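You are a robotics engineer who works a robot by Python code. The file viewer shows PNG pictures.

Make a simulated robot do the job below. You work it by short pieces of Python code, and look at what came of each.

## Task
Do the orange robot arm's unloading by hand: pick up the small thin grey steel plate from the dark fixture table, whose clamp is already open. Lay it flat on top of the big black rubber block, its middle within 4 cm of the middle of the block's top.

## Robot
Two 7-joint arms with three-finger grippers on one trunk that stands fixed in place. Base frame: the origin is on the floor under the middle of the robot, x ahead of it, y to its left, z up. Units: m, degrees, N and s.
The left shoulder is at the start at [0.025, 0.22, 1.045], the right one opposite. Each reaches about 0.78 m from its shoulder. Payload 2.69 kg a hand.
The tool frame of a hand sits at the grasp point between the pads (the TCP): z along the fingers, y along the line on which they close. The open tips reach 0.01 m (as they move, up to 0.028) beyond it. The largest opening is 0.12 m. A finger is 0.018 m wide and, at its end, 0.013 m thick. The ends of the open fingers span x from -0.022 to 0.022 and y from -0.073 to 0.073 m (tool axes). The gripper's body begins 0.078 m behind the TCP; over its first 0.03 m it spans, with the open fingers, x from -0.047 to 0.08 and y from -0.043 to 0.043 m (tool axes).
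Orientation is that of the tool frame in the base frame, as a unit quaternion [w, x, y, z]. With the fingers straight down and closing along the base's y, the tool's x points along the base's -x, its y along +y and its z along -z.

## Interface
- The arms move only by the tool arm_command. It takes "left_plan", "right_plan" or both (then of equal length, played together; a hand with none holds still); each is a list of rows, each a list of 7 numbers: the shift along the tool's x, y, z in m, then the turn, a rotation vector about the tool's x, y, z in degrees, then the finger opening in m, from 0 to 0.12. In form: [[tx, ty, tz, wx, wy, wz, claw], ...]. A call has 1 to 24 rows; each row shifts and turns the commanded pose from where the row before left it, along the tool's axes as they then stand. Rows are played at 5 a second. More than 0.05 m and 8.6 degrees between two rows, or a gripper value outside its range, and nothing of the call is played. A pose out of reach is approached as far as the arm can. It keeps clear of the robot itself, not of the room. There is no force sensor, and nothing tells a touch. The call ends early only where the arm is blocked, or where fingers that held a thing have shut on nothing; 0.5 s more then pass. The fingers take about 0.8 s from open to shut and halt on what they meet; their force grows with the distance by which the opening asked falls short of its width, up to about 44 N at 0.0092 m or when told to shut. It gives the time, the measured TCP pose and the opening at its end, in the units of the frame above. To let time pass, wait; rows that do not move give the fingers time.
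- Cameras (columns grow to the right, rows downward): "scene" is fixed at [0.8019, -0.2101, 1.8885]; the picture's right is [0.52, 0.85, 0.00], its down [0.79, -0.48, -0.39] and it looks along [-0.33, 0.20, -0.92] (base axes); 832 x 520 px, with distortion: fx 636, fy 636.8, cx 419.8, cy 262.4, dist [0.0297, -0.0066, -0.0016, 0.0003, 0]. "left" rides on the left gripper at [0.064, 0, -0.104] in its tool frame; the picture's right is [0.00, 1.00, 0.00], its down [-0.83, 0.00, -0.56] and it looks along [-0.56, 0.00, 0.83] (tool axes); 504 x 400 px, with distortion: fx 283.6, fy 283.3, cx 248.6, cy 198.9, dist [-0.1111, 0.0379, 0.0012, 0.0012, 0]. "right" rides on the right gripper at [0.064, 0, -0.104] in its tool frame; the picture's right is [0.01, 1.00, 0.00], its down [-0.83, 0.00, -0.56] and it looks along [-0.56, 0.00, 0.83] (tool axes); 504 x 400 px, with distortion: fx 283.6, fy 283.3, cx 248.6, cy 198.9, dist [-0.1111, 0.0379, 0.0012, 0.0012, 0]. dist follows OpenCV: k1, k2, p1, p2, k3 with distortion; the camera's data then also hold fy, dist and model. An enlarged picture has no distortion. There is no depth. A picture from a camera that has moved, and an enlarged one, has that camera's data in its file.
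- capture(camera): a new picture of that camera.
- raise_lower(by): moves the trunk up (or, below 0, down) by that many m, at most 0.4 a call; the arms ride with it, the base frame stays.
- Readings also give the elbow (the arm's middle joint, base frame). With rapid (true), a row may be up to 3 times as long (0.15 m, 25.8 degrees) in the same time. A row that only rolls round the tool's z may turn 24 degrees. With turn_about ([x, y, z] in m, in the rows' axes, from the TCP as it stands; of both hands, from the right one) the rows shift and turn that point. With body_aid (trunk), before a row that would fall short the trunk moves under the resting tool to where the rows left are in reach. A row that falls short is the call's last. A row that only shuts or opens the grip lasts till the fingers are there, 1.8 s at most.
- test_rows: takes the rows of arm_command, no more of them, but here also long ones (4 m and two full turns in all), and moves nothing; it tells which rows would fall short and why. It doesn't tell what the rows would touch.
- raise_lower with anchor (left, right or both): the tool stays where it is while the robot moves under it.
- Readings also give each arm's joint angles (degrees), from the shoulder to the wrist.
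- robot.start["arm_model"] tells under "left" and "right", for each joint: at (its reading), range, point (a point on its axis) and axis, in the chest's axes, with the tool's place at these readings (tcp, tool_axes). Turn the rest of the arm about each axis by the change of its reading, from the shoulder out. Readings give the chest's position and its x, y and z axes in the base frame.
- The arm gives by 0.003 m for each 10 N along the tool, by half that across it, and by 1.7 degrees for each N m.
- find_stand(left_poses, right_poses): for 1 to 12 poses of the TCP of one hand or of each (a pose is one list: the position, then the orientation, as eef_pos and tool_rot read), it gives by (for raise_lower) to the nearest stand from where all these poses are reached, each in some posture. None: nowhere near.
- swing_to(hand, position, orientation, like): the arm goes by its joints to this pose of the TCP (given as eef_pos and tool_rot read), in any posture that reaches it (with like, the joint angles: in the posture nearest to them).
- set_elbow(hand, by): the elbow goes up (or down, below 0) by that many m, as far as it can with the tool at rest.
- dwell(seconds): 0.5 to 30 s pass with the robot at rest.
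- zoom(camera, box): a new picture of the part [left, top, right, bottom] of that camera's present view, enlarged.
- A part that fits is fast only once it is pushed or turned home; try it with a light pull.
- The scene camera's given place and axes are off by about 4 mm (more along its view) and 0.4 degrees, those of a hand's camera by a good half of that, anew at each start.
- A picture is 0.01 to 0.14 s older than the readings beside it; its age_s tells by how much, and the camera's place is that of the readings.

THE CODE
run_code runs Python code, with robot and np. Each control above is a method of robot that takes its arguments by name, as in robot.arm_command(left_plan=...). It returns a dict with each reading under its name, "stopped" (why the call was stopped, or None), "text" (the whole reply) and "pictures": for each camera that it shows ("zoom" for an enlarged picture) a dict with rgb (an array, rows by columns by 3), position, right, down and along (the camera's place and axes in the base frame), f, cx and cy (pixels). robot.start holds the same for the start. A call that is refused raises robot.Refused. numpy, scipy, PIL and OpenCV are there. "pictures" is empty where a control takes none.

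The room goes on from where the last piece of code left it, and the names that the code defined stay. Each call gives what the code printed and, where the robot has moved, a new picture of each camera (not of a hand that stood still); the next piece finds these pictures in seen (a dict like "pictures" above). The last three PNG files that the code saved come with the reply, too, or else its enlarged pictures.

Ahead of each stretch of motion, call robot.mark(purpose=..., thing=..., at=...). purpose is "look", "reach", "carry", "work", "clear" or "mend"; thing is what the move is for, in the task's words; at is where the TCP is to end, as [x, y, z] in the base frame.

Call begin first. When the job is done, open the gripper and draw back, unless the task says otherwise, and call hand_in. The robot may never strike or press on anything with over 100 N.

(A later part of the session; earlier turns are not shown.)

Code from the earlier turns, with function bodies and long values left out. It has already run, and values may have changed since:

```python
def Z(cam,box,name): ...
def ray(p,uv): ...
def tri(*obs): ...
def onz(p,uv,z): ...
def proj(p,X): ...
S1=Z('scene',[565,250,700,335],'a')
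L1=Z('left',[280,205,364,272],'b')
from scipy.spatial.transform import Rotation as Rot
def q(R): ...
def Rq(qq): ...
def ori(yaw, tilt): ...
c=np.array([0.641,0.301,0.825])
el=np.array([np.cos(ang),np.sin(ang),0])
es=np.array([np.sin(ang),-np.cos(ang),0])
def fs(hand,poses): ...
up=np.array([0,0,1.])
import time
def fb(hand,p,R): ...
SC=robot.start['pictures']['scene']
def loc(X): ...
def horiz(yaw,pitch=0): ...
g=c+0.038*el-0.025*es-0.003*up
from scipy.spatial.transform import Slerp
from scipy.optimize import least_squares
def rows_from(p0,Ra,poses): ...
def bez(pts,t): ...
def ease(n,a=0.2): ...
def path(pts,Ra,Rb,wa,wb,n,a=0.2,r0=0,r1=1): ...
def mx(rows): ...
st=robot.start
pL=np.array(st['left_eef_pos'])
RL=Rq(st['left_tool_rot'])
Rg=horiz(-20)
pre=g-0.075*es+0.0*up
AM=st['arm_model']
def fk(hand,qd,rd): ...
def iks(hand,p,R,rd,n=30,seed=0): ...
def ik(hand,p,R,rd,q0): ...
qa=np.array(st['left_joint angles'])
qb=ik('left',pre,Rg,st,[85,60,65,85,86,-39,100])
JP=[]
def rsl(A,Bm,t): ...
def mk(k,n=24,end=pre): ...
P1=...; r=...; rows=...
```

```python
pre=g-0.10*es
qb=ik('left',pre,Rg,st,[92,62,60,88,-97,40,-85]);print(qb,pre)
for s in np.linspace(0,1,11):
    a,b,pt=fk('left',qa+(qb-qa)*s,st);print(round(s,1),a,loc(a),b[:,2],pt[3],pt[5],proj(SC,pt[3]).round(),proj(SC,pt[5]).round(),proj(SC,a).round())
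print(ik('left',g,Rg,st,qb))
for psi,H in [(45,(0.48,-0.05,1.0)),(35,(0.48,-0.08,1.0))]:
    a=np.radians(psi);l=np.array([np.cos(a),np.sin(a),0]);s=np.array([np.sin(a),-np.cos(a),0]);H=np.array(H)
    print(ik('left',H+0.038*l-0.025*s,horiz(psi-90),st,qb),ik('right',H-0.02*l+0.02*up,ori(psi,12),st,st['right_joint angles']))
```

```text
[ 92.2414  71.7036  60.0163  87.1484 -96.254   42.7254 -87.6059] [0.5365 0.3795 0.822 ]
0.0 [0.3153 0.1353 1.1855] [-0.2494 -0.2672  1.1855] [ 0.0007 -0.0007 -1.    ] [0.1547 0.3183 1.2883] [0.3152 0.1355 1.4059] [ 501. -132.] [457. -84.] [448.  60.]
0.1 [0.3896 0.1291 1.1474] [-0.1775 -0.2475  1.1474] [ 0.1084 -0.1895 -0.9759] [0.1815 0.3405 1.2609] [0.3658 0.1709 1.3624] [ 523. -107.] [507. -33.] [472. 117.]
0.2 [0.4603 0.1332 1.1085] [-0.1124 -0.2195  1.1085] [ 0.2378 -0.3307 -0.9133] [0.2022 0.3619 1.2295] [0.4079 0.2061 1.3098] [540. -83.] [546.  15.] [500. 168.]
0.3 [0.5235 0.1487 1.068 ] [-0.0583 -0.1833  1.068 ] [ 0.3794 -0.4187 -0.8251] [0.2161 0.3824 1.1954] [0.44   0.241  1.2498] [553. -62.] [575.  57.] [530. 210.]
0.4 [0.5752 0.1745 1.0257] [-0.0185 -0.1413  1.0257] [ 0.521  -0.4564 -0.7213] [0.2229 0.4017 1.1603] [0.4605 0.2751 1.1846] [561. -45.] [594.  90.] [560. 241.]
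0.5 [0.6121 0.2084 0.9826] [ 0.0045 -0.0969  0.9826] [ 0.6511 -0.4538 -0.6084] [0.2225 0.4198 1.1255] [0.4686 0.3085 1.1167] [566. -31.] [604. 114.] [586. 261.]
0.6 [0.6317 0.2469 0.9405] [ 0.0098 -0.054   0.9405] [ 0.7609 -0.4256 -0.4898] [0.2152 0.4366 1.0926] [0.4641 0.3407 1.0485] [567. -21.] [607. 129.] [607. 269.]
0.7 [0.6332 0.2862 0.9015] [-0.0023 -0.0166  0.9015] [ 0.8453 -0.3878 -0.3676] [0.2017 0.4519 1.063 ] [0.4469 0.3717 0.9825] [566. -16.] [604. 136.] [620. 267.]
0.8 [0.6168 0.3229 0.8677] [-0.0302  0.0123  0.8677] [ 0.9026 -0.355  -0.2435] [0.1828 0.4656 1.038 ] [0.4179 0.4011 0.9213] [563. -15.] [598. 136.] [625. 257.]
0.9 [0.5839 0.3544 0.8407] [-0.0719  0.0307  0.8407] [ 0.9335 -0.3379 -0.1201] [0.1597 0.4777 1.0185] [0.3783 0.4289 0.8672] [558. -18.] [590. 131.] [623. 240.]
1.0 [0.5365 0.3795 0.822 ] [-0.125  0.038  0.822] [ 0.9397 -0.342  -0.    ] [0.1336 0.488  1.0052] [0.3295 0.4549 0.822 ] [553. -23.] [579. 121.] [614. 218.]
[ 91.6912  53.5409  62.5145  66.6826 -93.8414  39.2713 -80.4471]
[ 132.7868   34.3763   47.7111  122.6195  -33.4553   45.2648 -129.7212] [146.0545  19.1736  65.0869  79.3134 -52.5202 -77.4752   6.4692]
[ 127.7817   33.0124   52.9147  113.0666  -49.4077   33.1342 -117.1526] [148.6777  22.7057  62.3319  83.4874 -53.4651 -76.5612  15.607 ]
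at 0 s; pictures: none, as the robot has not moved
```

```python
def gp(w=0.12):
    pts=[]
    for x in (-.022,.022):
        for y in (-1,1):
            pts+= [(x,y*(w/2+.013),0.028 if w<.1 else .01),(x,y*(w/2+.022),-.03)]
    for x in (-.047,.08):
        for y in (-.043,.043): pts+=[(x,y,-.078),(x,y,-.13)]
    return np.array(pts)
def clear(p,R,w=0.12):
    X=np.array([loc(p+R@v) for v in gp(w)])
    def box(lo,hi): return np.linalg.norm(np.maximum(0,np.maximum(np.array(lo)-X,X-np.array(hi))),axis=1).min()
    return box([.01,-.02,.8],[.2,.02,.97]),box([-.025,-.055,.797],[.025,.055,.826]),box([-.008,-1.2,0],[.6,.125,.8])
res=[]
for back in [0.10,0.13,0.16]:
  for dz in [0,0.04,0.08]:
    for dl in [0,-0.05]:
      e=g-back*es+dz*up+dl*el
      for q0 in ([92,62,60,88,-97,40,-85],[70,70,85,88,-115,35,-75],[115,55,30,88,-75,55,-85]):
        qq=ik('left',e,Rg,st,q0)
        T=[fk('left',qa+(qq-qa)*s,st)[:2] for s in np.linspace(0,1,25)]
        cl=np.min([clear(*t) for t in T],axis=0);L=sum(np.linalg.norm(a[0]-b[0]) for a,b in zip(T[:-1],T[1:]))
        print(back,dz,dl,qq.round(),cl.round(3),round(L+np.linalg.norm(e-g),3))
print(np.linalg.norm(g-pL))
```

```text
0.1 0 0 [ 92.  72.  60.  87. -96.  43. -88.] [0.    0.003 0.024] 0.758
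0.1 0 0 [  70.   74.   89.   87. -105.   35.  -85.] [0.    0.    0.018] 0.768
0.1 0 0 [115.  62.  24.  87. -82.  57. -87.] [0.    0.002 0.027] 0.762
0.1 0 -0.05 [  91.   72.   61.   98.  -85.   43. -103.] [0.    0.031 0.034] 0.723
0.1 0 -0.05 [  69.   74.   89.   98.  -91.   36. -104.] [0.    0.043 0.033] 0.733
0.1 0 -0.05 [ 116.   62.   25.   98.  -75.   57. -100.] [0.    0.021 0.032] 0.727
0.1 0.04 0 [ 98.  77.  62.  93. -97.  35. -88.] [0.001 0.023 0.049] 0.717
0.1 0.04 0 [  74.   78.   91.   93. -104.   30.  -86.] [0.    0.015 0.042] 0.732
0.1 0.04 0 [126.  67.  22.  93. -85.  50. -88.] [0.026 0.028 0.057] 0.718
0.1 0.04 -0.05 [  97.   77.   62.  104.  -83.   36. -106.] [0.004 0.041 0.055] 0.681
0.1 0.04 -0.05 [  73.   78.   89.  104.  -86.   31. -107.] [0.012 0.044 0.052] 0.696
0.1 0.04 -0.05 [ 126.   67.   23.  104.  -76.   50. -102.] [0.    0.034 0.059] 0.679
0.1 0.08 0 [102.  81.  65.  98. -98.  28. -87.] [0.018 0.047 0.076] 0.694
0.1 0.08 0 [  77.   82.   93.   98. -103.   24.  -85.] [0.    0.039 0.069] 0.712
0.1 0.08 0 [136.  72.  22.  98. -88.  40. -88.] [0.06  0.059 0.089] 0.687
0.1 0.08 -0.05 [ 102.   81.   65.  109.  -79.   29. -109.] [0.019 0.054 0.08 ] 0.654
0.1 0.08 -0.05 [  78.   82.   91.  109.  -80.   25. -111.] [0.025 0.055 0.076] 0.673
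0.1 0.08 -0.05 [ 135.   74.   24.  109.  -76.   39. -105.] [0.031 0.06  0.088] 0.642
0.13 0 0 [ 92.  77.  59.  91. -99.  44. -88.] [0.    0.015 0.041] 0.794
0.13 0 0 [  69.   78.   87.   91. -105.   38.  -86.] [0.    0.015 0.033] 0.806
0.13 0 0 [118.  67.  21.  91. -86.  57. -88.] [0.009 0.018 0.044] 0.795
0.13 0 -0.05 [  91.   77.   60.  102.  -88.   44. -103.] [0.    0.049 0.051] 0.755
0.13 0 -0.05 [  67.   79.   87.  102.  -92.   38. -103.] [0.007 0.058 0.048] 0.767
0.13 0 -0.05 [ 118.   68.   23.  102.  -80.   57. -101.] [0.    0.037 0.052] 0.756
0.13 0.04 0 [  97.   82.   62.   97. -101.   36.  -87.] [0.003 0.038 0.065] 0.751
0.13 0.04 0 [  73.   83.   89.   97. -105.   33.  -86.] [0.    0.033 0.056] 0.768
0.13 0.04 0 [130.  74.  20.  97. -90.  47. -89.] [0.042 0.051 0.078] 0.746
0.13 0.04 -0.05 [  96.   83.   62.  108.  -87.   36. -105.] [0.013 0.06  0.073] 0.71
0.13 0.04 -0.05 [  72.   83.   88.  108.  -89.   33. -105.] [0.02  0.065 0.068] 0.727
0.13 0.04 -0.05 [ 128.   76.   23.  108.  -82.   46. -103.] [0.018 0.057 0.082] 0.701
0.13 0.08 0 [ 101.   87.   66.  102. -103.   28.  -85.] [0.022 0.062 0.091] 0.724
0.13 0.08 0 [  76.   87.   92.  102. -104.   26.  -84.] [0.007 0.052 0.081] 0.744
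0.13 0.08 0 [132.  84.  33. 102. -99.  31. -86.] [0.072 0.081 0.109] 0.709
0.13 0.08 -0.05 [ 100.   87.   66.  113.  -84.   28. -107.] [0.028 0.075 0.097] 0.68
0.13 0.08 -0.05 [  76.   87.   91.  113.  -84.   27. -107.] [0.033 0.074 0.091] 0.701
0.13 0.08 -0.05 [ 129.   86.   35.  113.  -83.   31. -107.] [0.041 0.083 0.109] 0.659
0.16 0 0 [  92.   82.   58.   95. -102.   45.  -87.] [0.    0.028 0.053] 0.834
0.16 0 0 [  68.   83.   85.   95. -106.   42.  -86.] [0.    0.03  0.046] 0.848
0.16 0 0 [122.  73.  18.  95. -91.  56. -89.] [0.023 0.039 0.064] 0.831
0.16 0 -0.05 [  90.   82.   58.  106.  -92.   45. -102.] [0.009 0.063 0.066] 0.792
0.16 0 -0.05 [  66.   83.   85.  106.  -95.   42. -102.] [0.014 0.052 0.061] 0.807
0.16 0 -0.05 [ 121.   75.   21.  106.  -85.   55. -102.] [0.004 0.052 0.072] 0.788
0.16 0.04 0 [  96.   87.   62.  101. -105.   37.  -85.] [0.013 0.051 0.079] 0.79
0.16 0.04 0 [  72.   88.   87.  101. -106.   36.  -85.] [0.    0.043 0.068] 0.809
0.16 0.04 0 [ 126.   86.   30.  101. -102.   39.  -86.] [0.06  0.073 0.099] 0.779
0.16 0.04 -0.05 [  94.   88.   62.  112.  -91.   37. -103.] [0.024 0.077 0.089] 0.746
0.16 0.04 -0.05 [  71.   88.   86.  112.  -92.   36. -103.] [0.028 0.081 0.082] 0.766
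0.16 0.04 -0.05 [ 123.   87.   32.  112.  -90.   39. -103.] [0.032 0.079 0.103] 0.73
0.16 0.08 0 [  98.   92.   68.  106. -108.   29.  -82.] [0.033 0.075 0.103] 0.762
0.16 0.08 0 [  75.   92.   90.  106. -107.   29.  -82.] [0.016 0.064 0.092] 0.783
0.16 0.08 0 [ 122.   93.   45.  106. -109.   27.  -81.] [0.072 0.093 0.121] 0.747
0.16 0.08 -0.05 [  98.   93.   67.  117.  -89.   28. -103.] [0.039 0.092 0.112] 0.713
0.16 0.08 -0.05 [  74.   93.   89.  117.  -89.   30. -103.] [0.041 0.092 0.105] 0.736
0.16 0.08 -0.05 [155.  56. -17. 117. -73.  67. -96.] [0.04  0.081 0.109] 0.736
0.5243053443215404
at 0 s; pictures: none, as the robot has not moved
```

```python
rs=np.random.RandomState(1)
pre=g-0.08*es
good=[]
t=time.time()
for it in range(60):
    q0=np.array([92,62,60,88,-97,40,-85])+rs.uniform(-1,1)*np.array([25,-7,-30,0,20,10,0])
    qq=ik('left',pre,Rg,st,q0)
    bump=rs.uniform(-1,1,7)*np.array([15,10,15,8,25,25,20])+np.array([-5,15,0,22,0,0,0])
    ss=ease(23,0.1)
    T=[(*fk('left',qa+(qq-qa)*s+bump*4*s*(1-s),st)[:2],0.12-0.09*s) for s in ss];T[-1]=(pre,Rg,0.03)
    cl=np.min([clear(*x) for x in T],axis=0)
    if cl[0]<0.05 or cl[1]<0.04: continue
    rows=rows_from(pL,RL,T+[(g,Rg,0.02)])
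    r=robot.test_rows(left_plan=rows)
    L=np.linalg.norm(np.array(rows)[:,:3],axis=1).sum()
    print(it,cl.round(3),round(L,3),np.round(mx(rows[:-1]),3),r['text'][:150])
    good.append((it,T,r['text']))
print(time.time()-t)
```

```text
4 [0.084 0.049 0.067] 0.774 [ 0.041 17.802] every row is in reach
27 [0.075 0.04  0.066] 0.613 [ 0.049 11.698] every row is in reach
34 [0.072 0.05  0.069] 0.603 [ 0.043 12.501] every row is in reach
37 [0.087 0.052 0.069] 0.793 [ 0.056 15.444] every row is in reach
45 [0.069 0.042 0.069] 0.656 [ 0.051 12.157] every row is in reach
46 [0.087 0.052 0.069] 0.947 [ 0.057 16.497] every row is in reach
48 [0.086 0.05  0.069] 0.71 [ 0.05  14.039] every row is in reach
52 [0.079 0.044 0.062] 0.665 [0.052 9.196] every row is in reach
54 [0.064 0.05  0.067] 0.626 [0.057 9.713] every row is in reach
55 [0.087 0.052 0.069] 0.888 [ 0.063 18.45 ] every row is in reach
57 [0.08  0.045 0.061] 0.795 [ 0.045 14.071] every row is in reach
59 [0.087 0.052 0.069] 0.823 [ 0.048 17.026] every row is in reach
7.0155417919158936
at 0 s; pictures: scene
```

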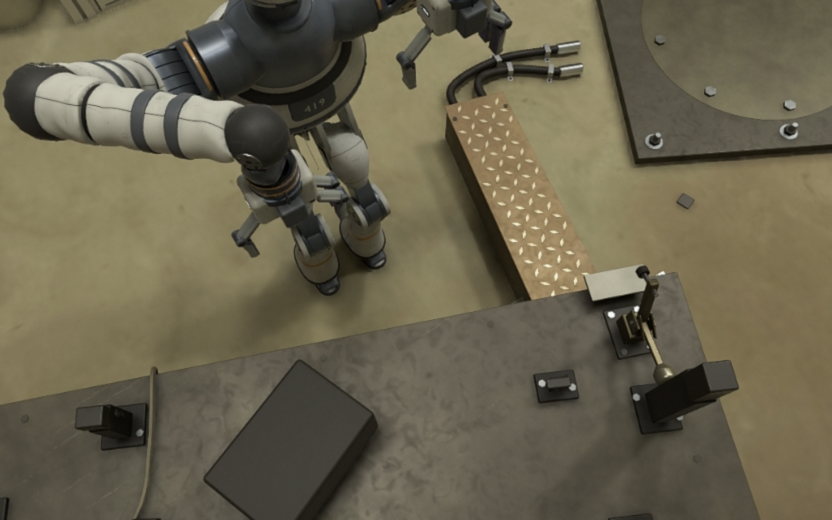

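```python
def resample(p0,Ra,w0,T,n,a=0.1):
    T=[(p0,Ra,w0)]+list(T)
    d=[max(np.linalg.norm(b[0]-a_[0])/0.05,np.degrees(Rot.from_matrix(a_[1].T@b[1]).magnitude())/8.6)+1e-9 for a_,b in zip(T[:-1],T[1:])]
    cs=np.r_[0,np.cumsum(d)];out=[]
    for s in ease(n,a):
        x=min(s,1)*cs[-1];i=min(np.searchsorted(cs,x,'right')-1,len(d)-1);u=(x-cs[i])/d[i]
        out.append((T[i][0]*(1-u)+T[i+1][0]*u,rsl(T[i][1],T[i+1][1],u),T[i][2]*(1-u)+T[i+1][2]*u))
    return out
def ax(psi):
    a=np.radians(psi);return np.array([np.cos(a),np.sin(a),0]),np.array([np.sin(a),-np.cos(a),0])
psi=40;H=np.array([0.50,-0.03,0.97]);hl,hs=ax(psi)
cand={}
for it,T,_ in good:
    if it in (27,34,52,54,45):
        T2=resample(pL,RL,0.12,T,22,0.08)
        rows=rows_from(pL,RL,T2+[(g,Rg,0.02),(H+0.038*hl-0.025*hs,horiz(psi-90),0.02)])
        cand[it]=T2
        print(it,np.round(mx(rows[:-2]),3),np.linalg.norm(np.array(rows)[:-2,3:6],axis=1).sum(),robot.test_rows(left_plan=rows)['text'])
for p,R,w in cand[54]: print(p,loc(p),R[:,2],np.round(clear(p,R,w),3))
for r1 in [0.75,0.85]:
  for m in [(0.15,0.05,-0.05),(0.15,0.1,-0.02),(0.15,0.0,-0.05)]:
    P1=resample(pL,RL,.12,path([pL,pL+np.array(m),pre+0.1*up-0.03*el-0.01*es,pre],RL,Rg,0.12,0.03,40,a=0.01,r1=r1),22,0.08)
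    rows=rows_from(pL,RL,P1+[(g,Rg,0.02),(H+0.038*hl-0.025*hs,horiz(psi-90),0.02)])
    print(r1,m,np.round(mx(rows[:-2]),3),np.min([clear(*x) for x in P1],axis=0),robot.test_rows(left_plan=rows)['text'][:140])
```

```text
27 [0.051 8.758] 147.8182888330917 every row is in reach
34 [0.051 8.714] 168.97863889010208 every row is in reach
45 [0.048 9.948] 201.24060529244073 every row is in reach
52 [0.047 8.   ] 151.36870361373826 every row is in reach
54 [0.046 7.869] 158.18579350581294 every row is in reach
[0.3257 0.1384 1.1772] [-0.2407 -0.2606  1.1772] [ 0.0173 -0.0175 -0.9997] [0.36  0.424 0.414]
[0.3545 0.1474 1.1525] [-0.2167 -0.2423  1.1525] [ 0.0672 -0.064  -0.9957] [0.316 0.383 0.387]
[0.3866 0.1578 1.1216] [-0.1901 -0.2215  1.1216] [ 0.132  -0.1173 -0.9843] [0.267 0.335 0.352]
[0.415  0.1672 1.0915] [-0.1666 -0.2031  1.0915] [ 0.1963 -0.1687 -0.9659] [0.222 0.292 0.312]
[0.4392 0.1753 1.0627] [-0.1466 -0.1872  1.0627] [ 0.2586 -0.2181 -0.941 ] [0.185 0.256 0.277]
[0.4596 0.1821 1.0358] [-0.1298 -0.1738  1.0358] [ 0.3181 -0.2659 -0.91  ] [0.154 0.223 0.247]
[0.4764 0.1878 1.0109] [-0.1159 -0.1626  1.0109] [ 0.3744 -0.3125 -0.873 ] [0.123 0.174 0.198]
[0.4895 0.1925 0.9884] [-0.1052 -0.1538  0.9884] [ 0.4287 -0.3565 -0.8301] [0.109 0.148 0.173]
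[0.4999 0.1966 0.9682] [-0.0969 -0.1463  0.9682] [ 0.4803 -0.3985 -0.7814] [0.102 0.126 0.151]
[0.508  0.2007 0.9499] [-0.0907 -0.1398  0.9499] [ 0.5291 -0.4378 -0.7269] [0.095 0.11  0.135]
[0.514  0.205  0.9337] [-0.0865 -0.1336  0.9337] [ 0.5753 -0.4733 -0.6671] [0.086 0.097 0.122]
[0.5184 0.2102 0.9193] [-0.0841 -0.1273  0.9193] [ 0.6192 -0.5038 -0.6023] [0.08  0.087 0.112]
[0.5215 0.2166 0.9066] [-0.0834 -0.1201  0.9066] [ 0.6611 -0.5276 -0.5335] [0.076 0.08  0.1  ]
[0.5238 0.2251 0.8951] [-0.0842 -0.1114  0.8951] [ 0.7012 -0.5433 -0.4617] [0.072 0.074 0.089]
[0.5256 0.2361 0.8844] [-0.0862 -0.1004  0.8844] [ 0.7398 -0.5495 -0.3883] [0.068 0.068 0.081]
[0.5276 0.2502 0.874 ] [-0.0891 -0.0866  0.874 ] [ 0.7769 -0.5451 -0.3151] [0.065 0.064 0.074]
[0.5304 0.2682 0.8636] [-0.0927 -0.0687  0.8636] [ 0.8138 -0.5268 -0.2454] [0.065 0.055 0.07 ]
[0.5342 0.2896 0.8529] [-0.0965 -0.0473  0.8529] [ 0.8487 -0.4974 -0.1796] [0.069 0.051 0.068]
[0.5393 0.3139 0.8422] [-0.1    -0.0226  0.8422] [ 0.8813 -0.4577 -0.118 ] [0.075 0.05  0.067]
[0.5461 0.3408 0.832 ] [-0.1028  0.005   0.832 ] [ 0.9113 -0.407  -0.0621] [0.082 0.051 0.068]
[0.5529 0.3646 0.8243] [-0.1046  0.0296  0.8243] [ 0.9332 -0.3589 -0.0155] [0.087 0.052 0.069]
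[0.5553 0.3726 0.822 ] [-0.105  0.038  0.822] [ 0.9397 -0.342  -0.    ] [0.087 0.052 0.069]
0.75 (0.15, 0.05, -0.05) [0.043 7.402] [0.087  0.0521 0.069 ] left hand would fall short: row 16, 17, 18, 19, 20, 21, 22, 23, 24 (row 16: joint 5 at its end (1 is at the shoulder); short by 0.022 m and 
0.75 (0.15, 0.1, -0.02) [0.043 7.412] [0.087  0.0521 0.069 ] left hand would fall short: row 16, 17, 18, 19, 20, 21, 22, 23, 24 (row 16: joint 5 at its end (1 is at the shoulder); short by 0.018 m and 
0.75 (0.15, 0.0, -0.05) [0.043 7.428] [0.087  0.0521 0.069 ] left hand would fall short: row 16, 17, 18, 19, 20, 21, 22, 23, 24 (row 16: joint 5 at its end (1 is at the shoulder); short by 0.023 m and 
0.85 (0.15, 0.05, -0.05) [0.035 7.003] [0.087  0.0521 0.069 ] left hand would fall short: row 17, 18, 19, 20, 21, 22, 23, 24 (row 17: joint 3, 5 at its end (1 is at the shoulder); short by 0.024 m and 7
0.85 (0.15, 0.1, -0.02) [0.035 7.009] [0.087  0.0521 0.069 ] left hand would fall short: row 17, 18, 19, 20, 21, 22, 23, 24 (row 17: joint 3, 5 at its end (1 is at the shoulder); short by 0.021 m and 6
0.85 (0.15, 0.0, -0.05) [0.035 7.013] [0.0862 0.0521 0.069 ] left hand would fall short: row 17, 18, 19, 20, 21, 22, 23, 24 (row 17: joint 3, 5 at its end (1 is at the shoulder); short by 0.024 m and 7
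at 0 s; pictures: scene
```

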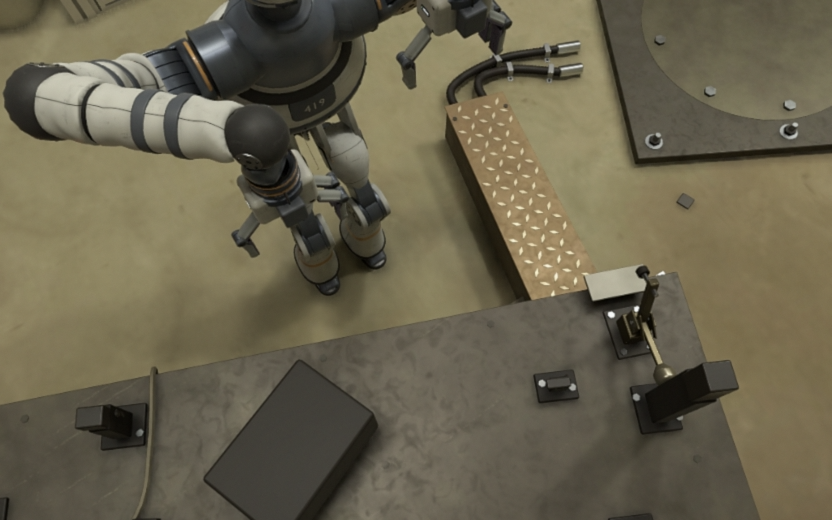

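```python
T=[t for it,t,_ in good if it==54][0]
T=[(p,R,0.12-(0.12-w)/0.09*0.098) for p,R,w in T]
T2=resample(pL,RL,0.12,T,23,0.12)
rows=rows_from(pL,RL,T2)
tt=robot.test_rows(left_plan=rows_from(pL,RL,T2+[(g,Rg,0.02)]))['text'];print(mx(rows),tt)
if 'every row' in tt and mx(rows)[0]<0.05 and mx(rows)[1]<8.6:
    robot.mark(purpose='reach',thing='small thin grey steel plate',at=[float(v) for v in g])
    r=robot.arm_command(left_plan=rows);print(r['text'])
    cmdL=T2[-1]
```

```text
(np.float64(0.04473818179972038), np.float64(7.873361307072504)) every row is in reach
time: 5.0
left_eef_pos: [0.5569, 0.374, 0.8225]
left_tool_rot: [0.582, 0.577, 0.405, 0.406]
left_gripper_width: 0.023
left_joint angles: [64.2, 69.8, 98.9, 83.4, -109.8, 31.8, -82.7]
left_elbow: [0.1243, 0.4822, 0.9662]
right_eef_pos: [0.3747, -0.1566, 1.0799]
right_tool_rot: [0.002, 0.001, 1.0, 0.0]
right_gripper_width: 0.1201
right_joint angles: [164.3, 28.3, 56.0, 89.5, -41.1, -93.0, 46.7]
right_elbow: [0.1786, -0.3382, 1.2645]
left joints allow a turn about the tool's z of: [110.0, -250.0]
trunk travel left (down, up): [-0.408, 0.03]
chest position: [0.0059, -0.001, 1.0507]
chest axes: [[0.9637, 0.0, -0.267], [0.0, 1.0, 0.0], [0.267, 0.0, 0.9637]]
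at 5 s; pictures: scene, left
```

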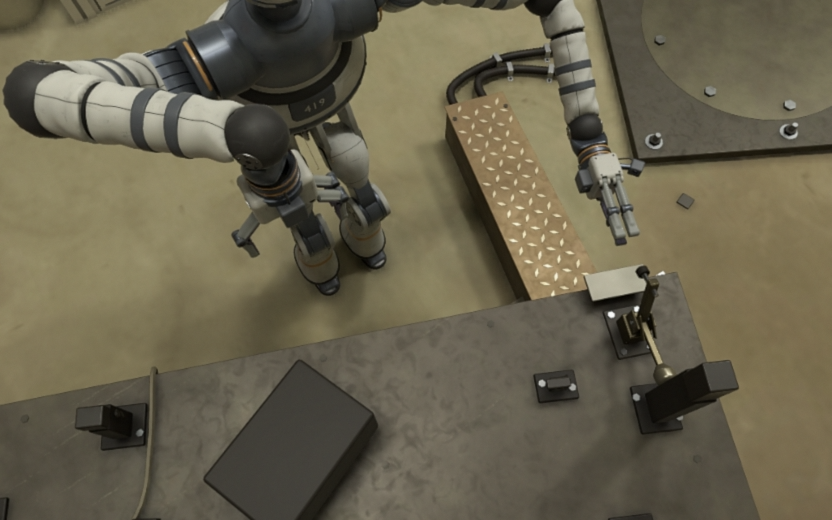

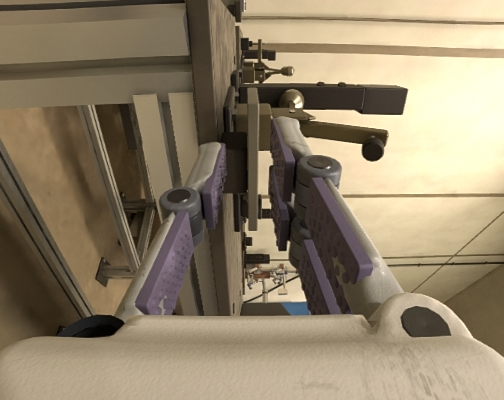

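```python
LA=seen['left']
print({a:b for a,b in LA.items() if a!='rgb'})
L5=Z('left',[170,80,340,215],'a')
L6=Z('left',[205,80,295,152],'b')
S3=Z('scene',[550,190,710,310],'c')
```

```text
{'position': array([0.4812, 0.468 , 0.8216]), 'right': array([-0.0068,  0.0002,  1.    ]), 'down': array([-0.8078, -0.5895, -0.0053]), 'along': array([ 0.5895, -0.8078,  0.0041]), 'f': 283.6, 'cx': 248.6, 'cy': 198.9, 'fy': 283.3, 'dist': array([-0.1111,  0.0379,  0.0012,  0.0012,  0.    ]), 'model': 'radial', 'age_s': 0.022}
at 5 s; pictures: a.png, b.png, c.png
```

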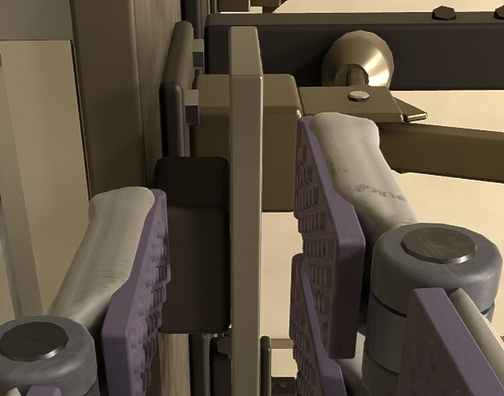

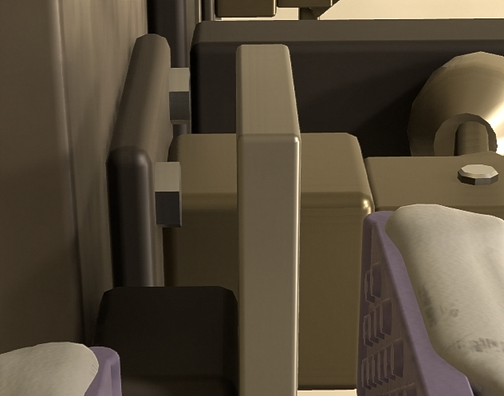

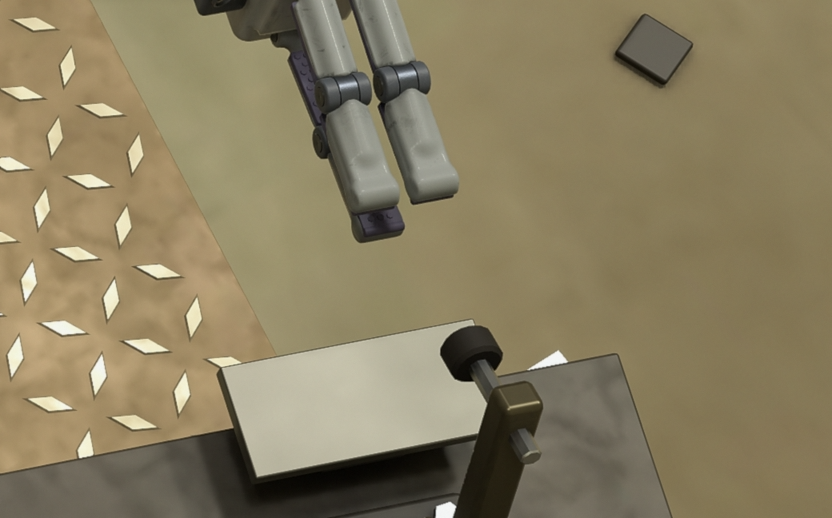

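```python
def onplane(p,uv,n,X0):
    o,d=ray(p,uv);return o+d*((np.array(X0)-o)@n)/(d@n)
pL1=np.array(r['left_eef_pos']);RL1=Rq(r['left_tool_rot'])
def tl(X): return RL1.T@(X-pL1)
for k,v in {'near_l':((L6,(299,137)),(L1,(431,127)),(S1,(480,86))),'near_l hand only':((L6,(299,137)),(L1,(431,127))),'near_l w scene':((L6,(299,137)),(S1,(480,86))),'far_l':((L6,(288,45)),(L1,(367,219))),'bolt2':((L6,(181,193)),(L1,(251,216))),'bolt2 s':((L6,(181,193)),(S1,(443,359))),'sup_l':((L5,(154,208)),(L1,(322,67))),'sup_r':((L5,(161,333)),(L1,(229,39)))}.items():
    X,e=tri(*v);print(k,X,loc(X),np.array(e))
print('plate near-left corner bottom/top',[loc(onplane(L6,uv,es,c-0.025*es)) for uv in [(237,137),(299,137)]])
print('plate far-left',[loc(onplane(L6,uv,es,c+0.025*es)) for uv in [(236,44),(289,44)]])
print('plate near-right',[loc(onplane(LA,uv,es,c-0.025*es)) for uv in [(248,231),(257,231)]])
print('support',[loc(onplane(L5,uv,es,c-0.02*es)) for uv in [(154,208),(229,208),(161,333),(229,333)]])
# finger pads in tool frame
print('thumb tip',tl(onplane(L6,(120,349),RL1[:,0],pL1+0.009*RL1[:,0])),'finger tip',tl(onplane(L6,(363,213),RL1[:,0],pL1+0.022*RL1[:,0])))
print('finger2 tip',tl(onplane(L5,(292,257),RL1[:,0],pL1-0.004*RL1[:,0])),'finger pad rear',tl(onplane(L5,(337,246),RL1[:,0],pL1+0.022*RL1[:,0])),'thumb pad rear',tl(onplane(L5,(135,342),RL1[:,0],pL1+0.009*RL1[:,0])))
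print('thumb back',tl(onplane(L5,(89,203),RL1[:,0],pL1+0.007*RL1[:,0])))
print('scene: thumb tip',[loc(onz(S3,uv,0.811)) for uv in [(359,234),(404,226)]],'fingers',[loc(onz(S3,uv,0.834)) for uv in [(354,214),(455,195)]],loc(pL1))
print(RL1,Rot.from_matrix(Rg.T@RL1).as_rotvec(degrees=True))
```

```text
near_l [0.6365 0.3591 0.828 ] [-0.0241  0.0531  0.828 ] [0.0013 0.0033 0.0032]
near_l hand only [0.635  0.3578 0.8279] [-0.0251  0.0514  0.8279] [0.0018 0.0018]
near_l w scene [0.6377 0.3595 0.8297] [-0.0231  0.0539  0.8297] [0.0016 0.0016]
far_l [0.6795 0.3422 0.8282] [0.022  0.0519 0.8282] [0.0015 0.0015]
bolt2 [0.6946 0.3044 0.8107] [0.0492 0.0215 0.8107] [0.0022 0.0022]
bolt2 s [0.6968 0.3057 0.8123] [0.0508 0.0235 0.8123] [0.0007 0.0007]
sup_l [0.6284 0.3237 0.8012] [-0.0196  0.0171  0.8012] [0.0023 0.0023]
sup_r [0.6163 0.2872 0.8007] [-0.0185 -0.0215  0.8007] [0.0028 0.0028]
plate near-left corner bottom/top [array([-0.025 ,  0.0528,  0.8217]), array([-0.025 ,  0.0528,  0.8291])]
plate far-left [array([0.025 , 0.0526, 0.8217]), array([0.025 , 0.0526, 0.8295])]
plate near-right [array([-0.025 , -0.0526,  0.8219]), array([-0.025 , -0.0526,  0.8295])]
support [array([-0.02  ,  0.0192,  0.8028]), array([-0.02  ,  0.0191,  0.8216]), array([-0.02  , -0.0179,  0.8026]), array([-0.02  , -0.0181,  0.8214])]
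thumb tip [ 0.009  -0.0116  0.0245] finger tip [0.022  0.0097 0.0223]
finger2 tip [-0.004   0.0101  0.0251] finger pad rear [ 0.022   0.0112 -0.0226] thumb pad rear [ 0.009  -0.0122 -0.0221]
thumb back [ 0.007  -0.0247  0.0239]
scene: thumb tip [array([-0.077 ,  0.0297,  0.811 ]), array([-0.0767,  0.0498,  0.811 ])] fingers [array([-0.0776,  0.0208,  0.834 ]), array([-0.0774,  0.0654,  0.834 ])] [-0.104   0.0398  0.8225]
[[ 0.3426 -0.0052  0.9395]
 [ 0.9395  0.005  -0.3426]
 [-0.0029  1.      0.0066]] [-0.3783 -0.0359 -0.166 ]
at 5 s; pictures: none, as the robot has not moved
```

```python
def P_(s,l,z): 
    X=c+s*es+l*el;X[2]=z;return X
def cur(r,h): return np.array(r[h+'_eef_pos']),Rq(r[h+'_tool_rot'])
g=P_(-0.029,0.038,0.8272)
p0,Ra=cur(r,'left')
g1=P_(-0.039,0.038,0.8272)
T=path([p0,P_(-0.08,0.038,0.8272),g1],Ra,Rg,0.016,0.016,6,a=0.3)
rows=rows_from(p0,Ra,T)
print(robot.test_rows(left_plan=rows_from(p0,Ra,T+[(g,Rg,0.016)]))['text'])
robot.mark(purpose='reach',thing='small thin grey steel plate',at=[float(v) for v in g])
r=robot.arm_command(left_plan=rows);print(r['text'])
print(loc(r['left_eef_pos']))
L7=Z('left',[170,95,330,222],'a')
S4=Z('scene',[565,220,700,320],'b')
```

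```text
every row is in reach
time: 6.6
left_eef_pos: [0.6162, 0.3483, 0.8277]
left_tool_rot: [0.579, 0.581, 0.405, 0.404]
left_gripper_width: 0.0159
left_joint angles: [70.1, 59.1, 99.6, 71.9, -115.8, 26.2, -76.6]
left_elbow: [0.1702, 0.4557, 0.9479]
right_eef_pos: [0.3746, -0.1566, 1.08]
right_tool_rot: [0.002, 0.001, 1.0, 0.0]
right_gripper_width: 0.1201
right_joint angles: [164.4, 28.3, 56.0, 89.5, -41.1, -93.0, 46.7]
right_elbow: [0.1786, -0.3382, 1.2645]
left joints allow a turn about the tool's z of: [120.0, -250.0]
trunk travel left (down, up): [-0.408, 0.03]
chest position: [0.006, -0.001, 1.0504]
chest axes: [[0.9634, 0.0, -0.2681], [0.0, 1.0, 0.0], [0.2681, 0.0, 0.9634]]
[-0.0395  0.036   0.8277]
at 7 s; pictures: scene, left, a.png, b.png
```

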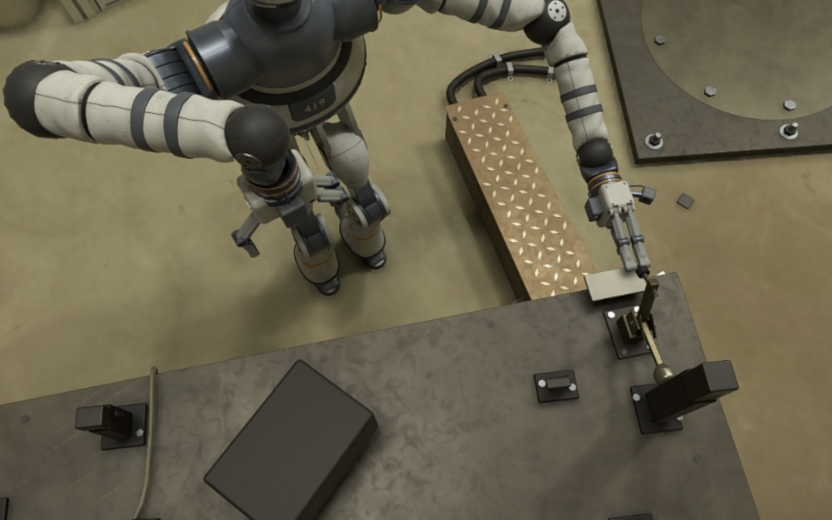

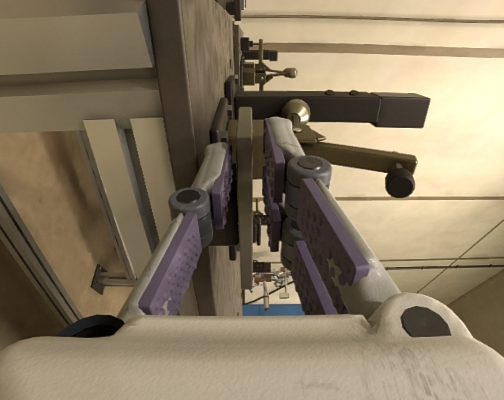

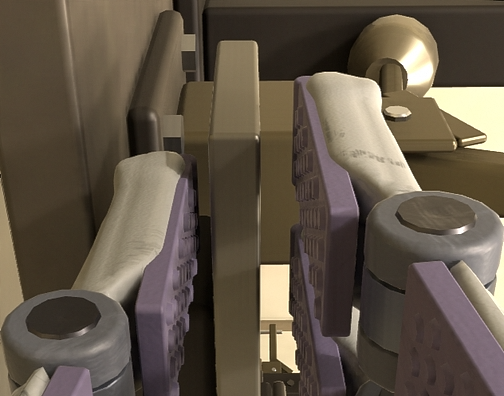

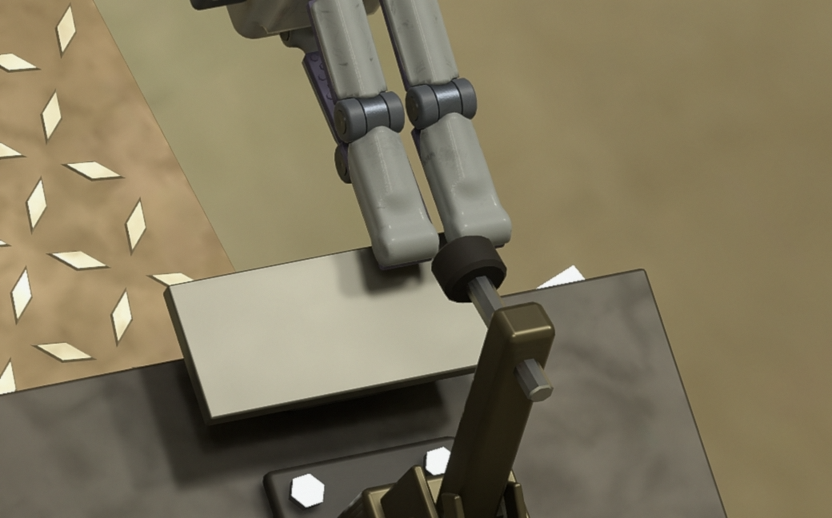

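```python
rows=[[0.0005,-0.0004,0.007,0,0,0,0.016],[0.0005,-0.0004,0.005,0,0,0,0.016],[0,0,0,0,0,0,0.0]]
r=robot.arm_command(left_plan=rows);print(r['text'])
print(loc(r['left_eef_pos']))
L8=Z('left',[170,95,330,222],'a')
S5=Z('scene',[565,220,700,320],'b')
```

```text
time: 8.1
left_eef_pos: [0.6268, 0.3464, 0.8262]
left_tool_rot: [0.578, 0.578, 0.407, 0.407]
left_gripper_width: 0.008
left_joint angles: [71.0, 56.9, 99.4, 69.4, -115.7, 25.6, -76.7]
left_elbow: [0.1795, 0.4471, 0.9478]
right_eef_pos: [0.3747, -0.1566, 1.0799]
right_tool_rot: [0.001, 0.001, 1.0, 0.0]
right_gripper_width: 0.1201
right_joint angles: [164.4, 28.3, 56.0, 89.5, -41.1, -93.1, 46.7]
right_elbow: [0.1786, -0.3382, 1.2645]
left joints allow a turn about the tool's z of: [120.0, -250.0]
trunk travel left (down, up): [-0.408, 0.03]
chest position: [0.0061, -0.001, 1.0504]
chest axes: [[0.9633, 0.0, -0.2684], [0.0, 1.0, 0.0], [0.2684, 0.0, 0.9633]]
[-0.0289  0.0378  0.8262]
at 8 s; pictures: scene, left, a.png, b.png
```

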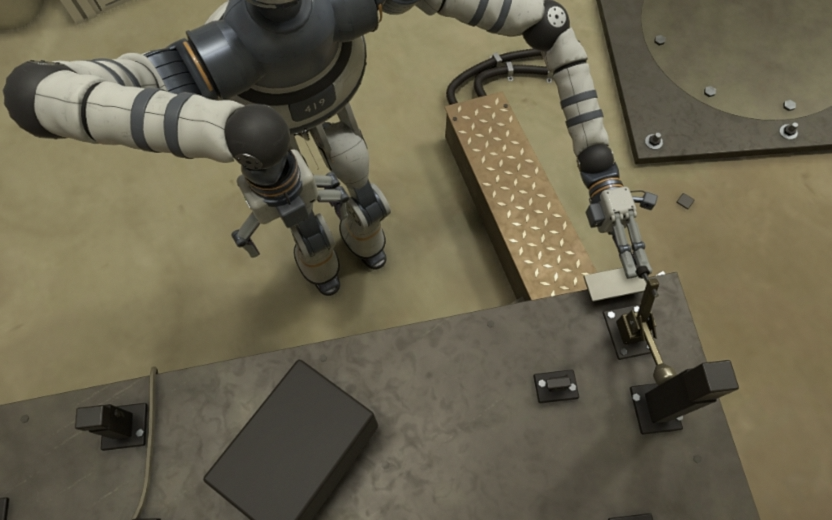

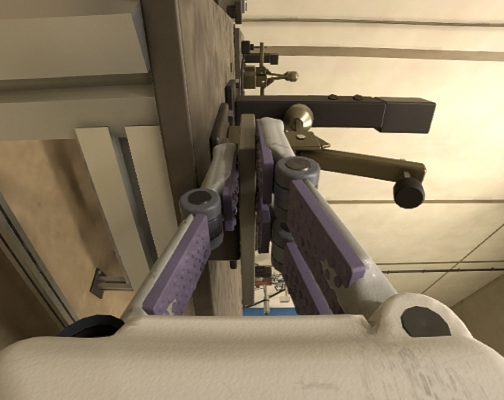

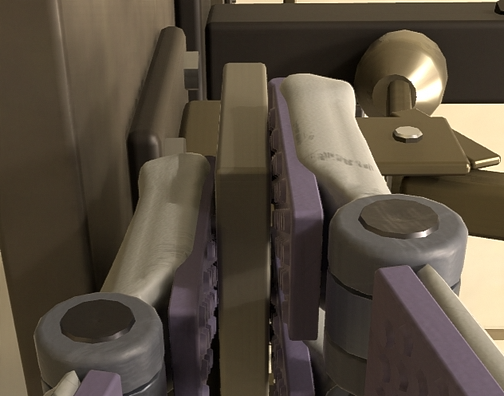

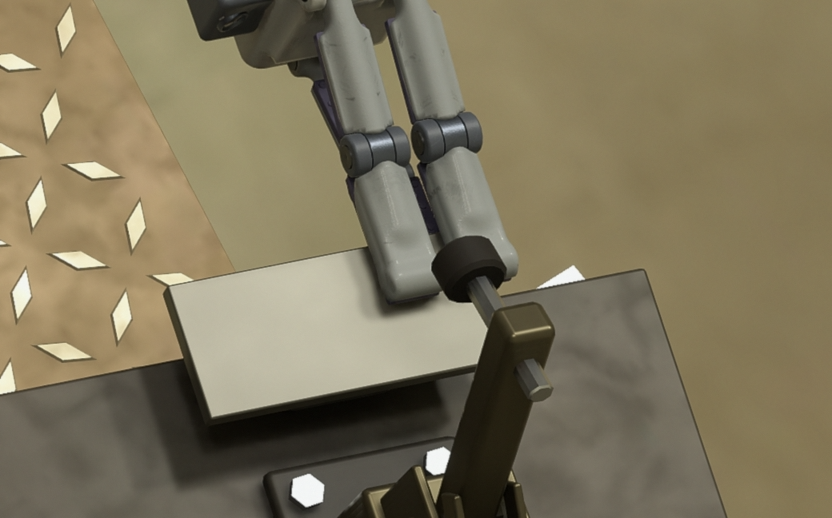

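```python
B=np.array([0.605,-0.314,0.917])
psi=38;H=np.array([0.495,-0.05,0.965]);hl,hs=ax(psi);tau=11
RLh=horiz(psi-90);pLh=H+0.038*hl-0.028*hs
RRh=ori(psi,tau)
TIP=0.0275
# right TCP so that the lowest tip corner lies 2.5 mm under the plate's underside
corner=RRh@np.array([0.022,0,TIP]);mid=RRh@np.array([0,0,TIP])
pRh=H-0.02*hl-mid;pRh[2]=H[2]-0.004-0.0025-corner[2]
pRpre=pRh-0.045*RRh[:,2]
print(pRh,pRpre)
p0,Ra=cur(r,'left');p1,Rb=cur(r,'right')
n=20
TL=[]
for s in ease(n,0.3):
    s=min(s,1)
    TL.append((bez([p0,p0+0.06*up-0.015*es,p0+0.08*up-0.11*es-0.02*el,pLh+np.array([0.0,0.12,0]),pLh],s),rsl(Ra,RLh,np.clip((s-0.12)/0.88,0,1)),0.0))
TR=[(p1,Rb,0.12)]*8+path([p1,(p1+pRpre)/2+0.015*up,pRpre],Rb,RRh,0.12,0.072,12,a=0.3)
rl=rows_from(p0,Ra,TL);rr=rows_from(p1,Rb,TR)
print(mx(rl),mx(rr))
for p,R,w in TL[:12]: print(loc(p),loc(p+R@np.array([0.015,0,0.052])),loc(p+R@np.array([-0.091,0,0.052])))
print(robot.test_rows(left_plan=rows_from(p0,Ra,TL+[TL[-1],(pLh-0.07*hs,RLh,0.03)]),right_plan=rows_from(p1,Rb,TR+[(pRh,RRh,0.072)]*2))['text'])
bl,_=ax(-9)
for yw in [-9,10,23]:
  for d in [0.025,0.03,0.035]:
    pp=B+0.031*up-0.025*ax(yw)[0]-(d-0.025)*bl
    print(yw,d,robot.test_rows(right_plan=rows_from(p1,Rb,[(pRh,RRh,0.05),(pp+0.03*up-0.02*bl,ori(yw,tau),0.05),(pp,ori(yw,tau-1),0.05)]))['text'][:200])
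```

```text
[ 0.4751 -0.0655  0.9897] [ 0.4683 -0.0708  1.0339]
(np.float64(0.04494154266626398), np.float64(2.6219768858540724)) (np.float64(0.016468058616280944), np.float64(4.687452592633369))
[-0.0292  0.0378  0.8276] [0.0227 0.0531 0.8276] [ 0.0232 -0.0529  0.8276]
[-0.0306  0.0377  0.8318] [0.0214 0.053  0.8318] [ 0.0219 -0.053   0.8318]
[-0.0333  0.0373  0.8384] [0.0186 0.0526 0.8384] [ 0.0192 -0.0534  0.8384]
[-0.0381  0.0361  0.8471] [0.0138 0.0514 0.8471] [ 0.0144 -0.0546  0.8471]
[-0.0453  0.0328  0.8576] [0.0069 0.0471 0.8576] [ 0.0055 -0.0589  0.8576]
[-0.0548  0.0257  0.8693] [-0.0021  0.0378  0.8693] [-0.0079 -0.0681  0.8693]
[-0.0647  0.0132  0.8814] [-0.0115  0.0228  0.8814] [-0.0222 -0.0826  0.8814]
[-0.0731 -0.0047  0.8928] [-0.0194  0.0025  0.8928] [-0.0349 -0.1024  0.8928]
[-0.0789 -0.0283  0.9038] [-0.025  -0.0235  0.9038] [-0.0453 -0.1275  0.9038]
[-0.0816 -0.0573  0.9146] [-0.0275 -0.055   0.9146] [-0.0525 -0.158   0.9146]
[-0.0808 -0.0913  0.925 ] [-0.0267 -0.0915  0.925 ] [-0.0564 -0.1933  0.925 ]
[-0.0765 -0.1296  0.9349] [-0.0225 -0.1323  0.9349] [-0.0568 -0.2326  0.9349]
every row is in reach
-9 0.025 every row is in reach
-9 0.03 every row is in reach
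-9 0.035 every row is in reach
10 0.025 every row is in reach
10 0.03 every row is in reach
10 0.035 every row is in reach
23 0.025 every row is in reach
23 0.03 every row is in reach
23 0.035 every row is in reach
at 8 s; pictures: scene
```

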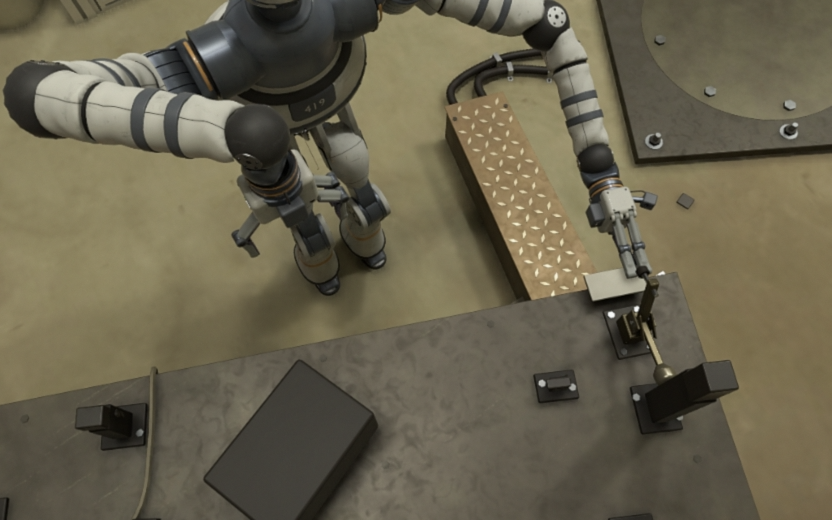

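```python
robot.mark(purpose='carry',thing='small thin grey steel plate',at=[float(v) for v in pLh])
r=robot.arm_command(left_plan=rl,right_plan=rr);print(r['text'])
L9=Z('left',[170,95,450,320],'a')
R2=Z('right',[120,100,380,320],'b')
S6=Z('scene',[320,250,520,390],'c')
```

```text
time: 12.8
left_eef_pos: [0.507, -0.0059, 0.9635]
left_tool_rot: [0.666, 0.671, 0.231, 0.23]
left_gripper_width: 0.008
left_joint angles: [100.9, 44.4, 79.4, 112.2, -40.0, 20.0, -146.5]
left_elbow: [0.2511, 0.4048, 1.0233]
right_eef_pos: [0.4688, -0.0699, 1.0344]
right_tool_rot: [0.09, -0.323, 0.942, 0.029]
right_gripper_width: 0.072
right_joint angles: [146.8, 18.3, 65.5, 76.5, -52.7, -81.0, 12.2]
right_elbow: [0.2464, -0.2872, 1.2268]
left joints allow a turn about the tool's z of: [100.0, -360.0]
right joints allow a turn about the tool's z of: [200.0, -190.0]
trunk travel left (down, up): [-0.408, 0.03]
chest position: [0.0056, -0.0011, 1.0511]
chest axes: [[0.9641, 0.0, -0.2655], [0.0, 1.0, 0.0001], [0.2655, -0.0001, 0.9641]]
at 13 s; pictures: scene, right, left, a.png, b.png, c.png
```

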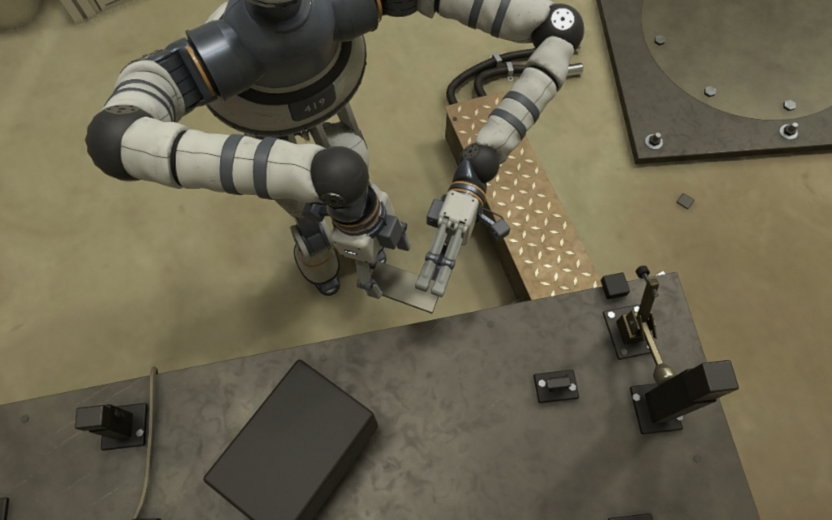

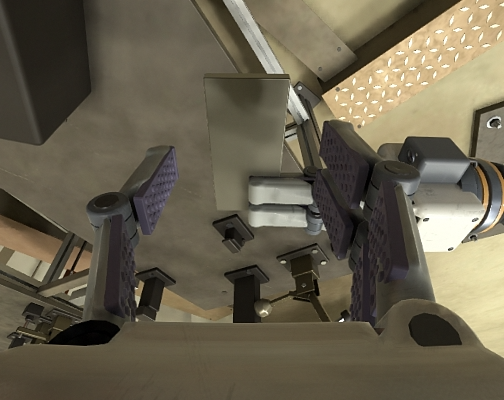

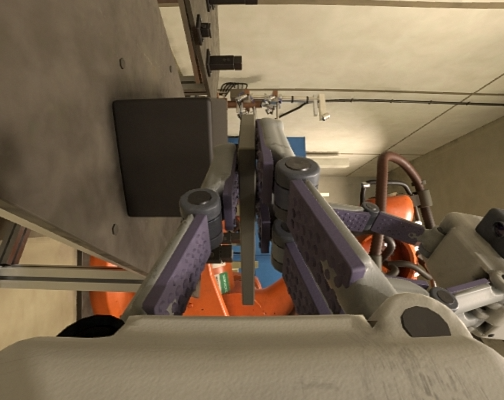

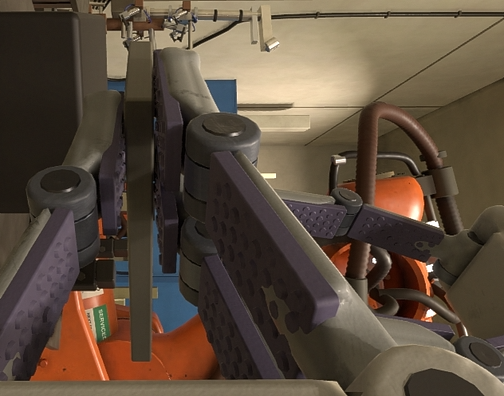

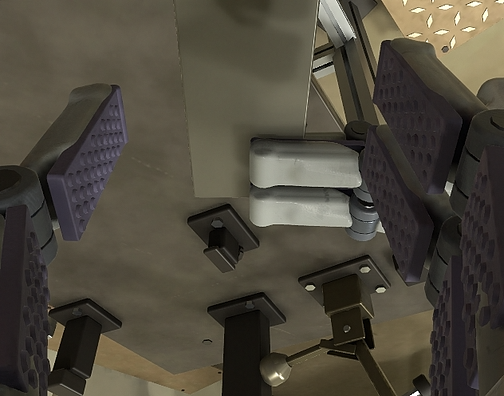

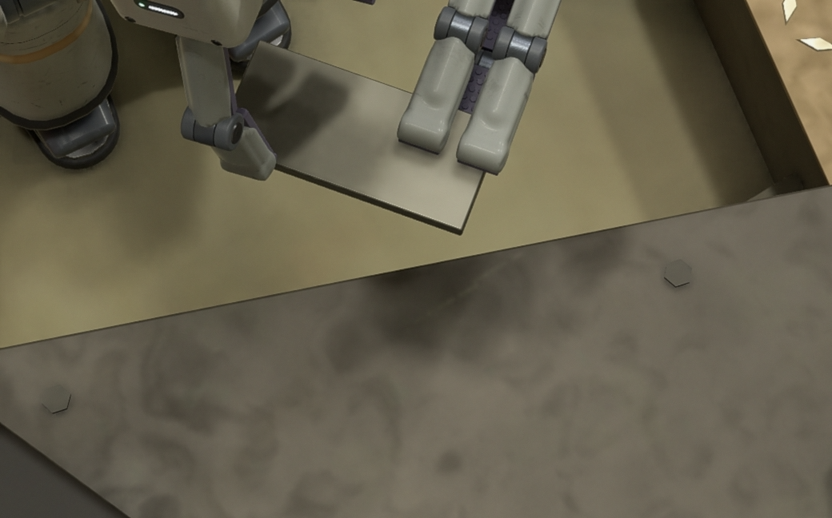

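```python
RB=seen['right'];LB=seen['left']
pl,Rl=cur(r,'left');pr,Rr=cur(r,'right')
print(Rl, Rot.from_matrix(RLh.T@Rl).as_rotvec(degrees=True),Rot.from_matrix(RRh.T@Rr).as_rotvec(degrees=True))
Hc=pl+Rl@np.array([-0.038,0,0.028]);print(Hc)
def hloc(X): d=X-Hc;return np.array([d@hs,d@hl,X[2]])
zt=Hc[2]+0.004
print([hloc(onz(RB,uv,zt)) for uv in [(204,79),(289,79),(220,209)]],hloc(onz(R2,(194,196),zt)),hloc(onz(R2,(304,132),zt)))
print('right tcp',hloc(pr))
def tr(X): return Rr.T@(X-pr)
print('thumb tip',tr(onplane(R2,(120,85),Rr[:,0],pr+0.009*Rr[:,0])),tr(onplane(R2,(126,144),Rr[:,0],pr-0.009*Rr[:,0])),'f1',tr(onplane(R2,(382,41),Rr[:,0],pr+0.022*Rr[:,0])),tr(onplane(R2,(373,102),Rr[:,0],pr+0.004*Rr[:,0])),'f2',tr(onplane(R2,(367,128),Rr[:,0],pr-0.004*Rr[:,0])))
R3=Z('right',[170,60,330,220],'a')
L10=Z('left',[100,85,270,220],'b')
for X in [(0.4985,-0.2444),(0.627,-0.188),(0.7114,-0.383),(0.582,-0.4397)]:
    print([proj(L10,np.r_[X,z]).round() for z in (0.917,0.803)])
```

```text
[[ 0.7875  0.0036  0.6163]
 [ 0.6163 -0.0062 -0.7875]
 [ 0.001   1.     -0.0071]] [0.4094 0.0486 0.0553] [0.2286 0.1539 0.1256]
[ 0.4943 -0.0514  0.9633]
[array([ 0.0244, -0.054 ,  0.9673]), array([-0.0232, -0.0541,  0.9673]), array([0.0222, 0.0525, 0.9673])] [0.0252 0.0532 0.9673] [-0.0234  0.014   0.9673]
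right tcp [-0.0011 -0.0315  1.0344]
thumb tip [ 0.009  -0.0374  0.0267] [-0.009  -0.0376  0.0241] f1 [0.022  0.0359 0.0274] [0.004  0.036  0.0269] f2 [-0.004   0.0351  0.0257]
[array([342., 382.]), array([ 92., 382.])]
[array([326.,  54.]), array([39., 54.])]
[array([374.,  55.]), array([199.,  56.])]
[array([380., 267.]), array([219., 267.])]
at 13 s; pictures: a.png, b.png
```

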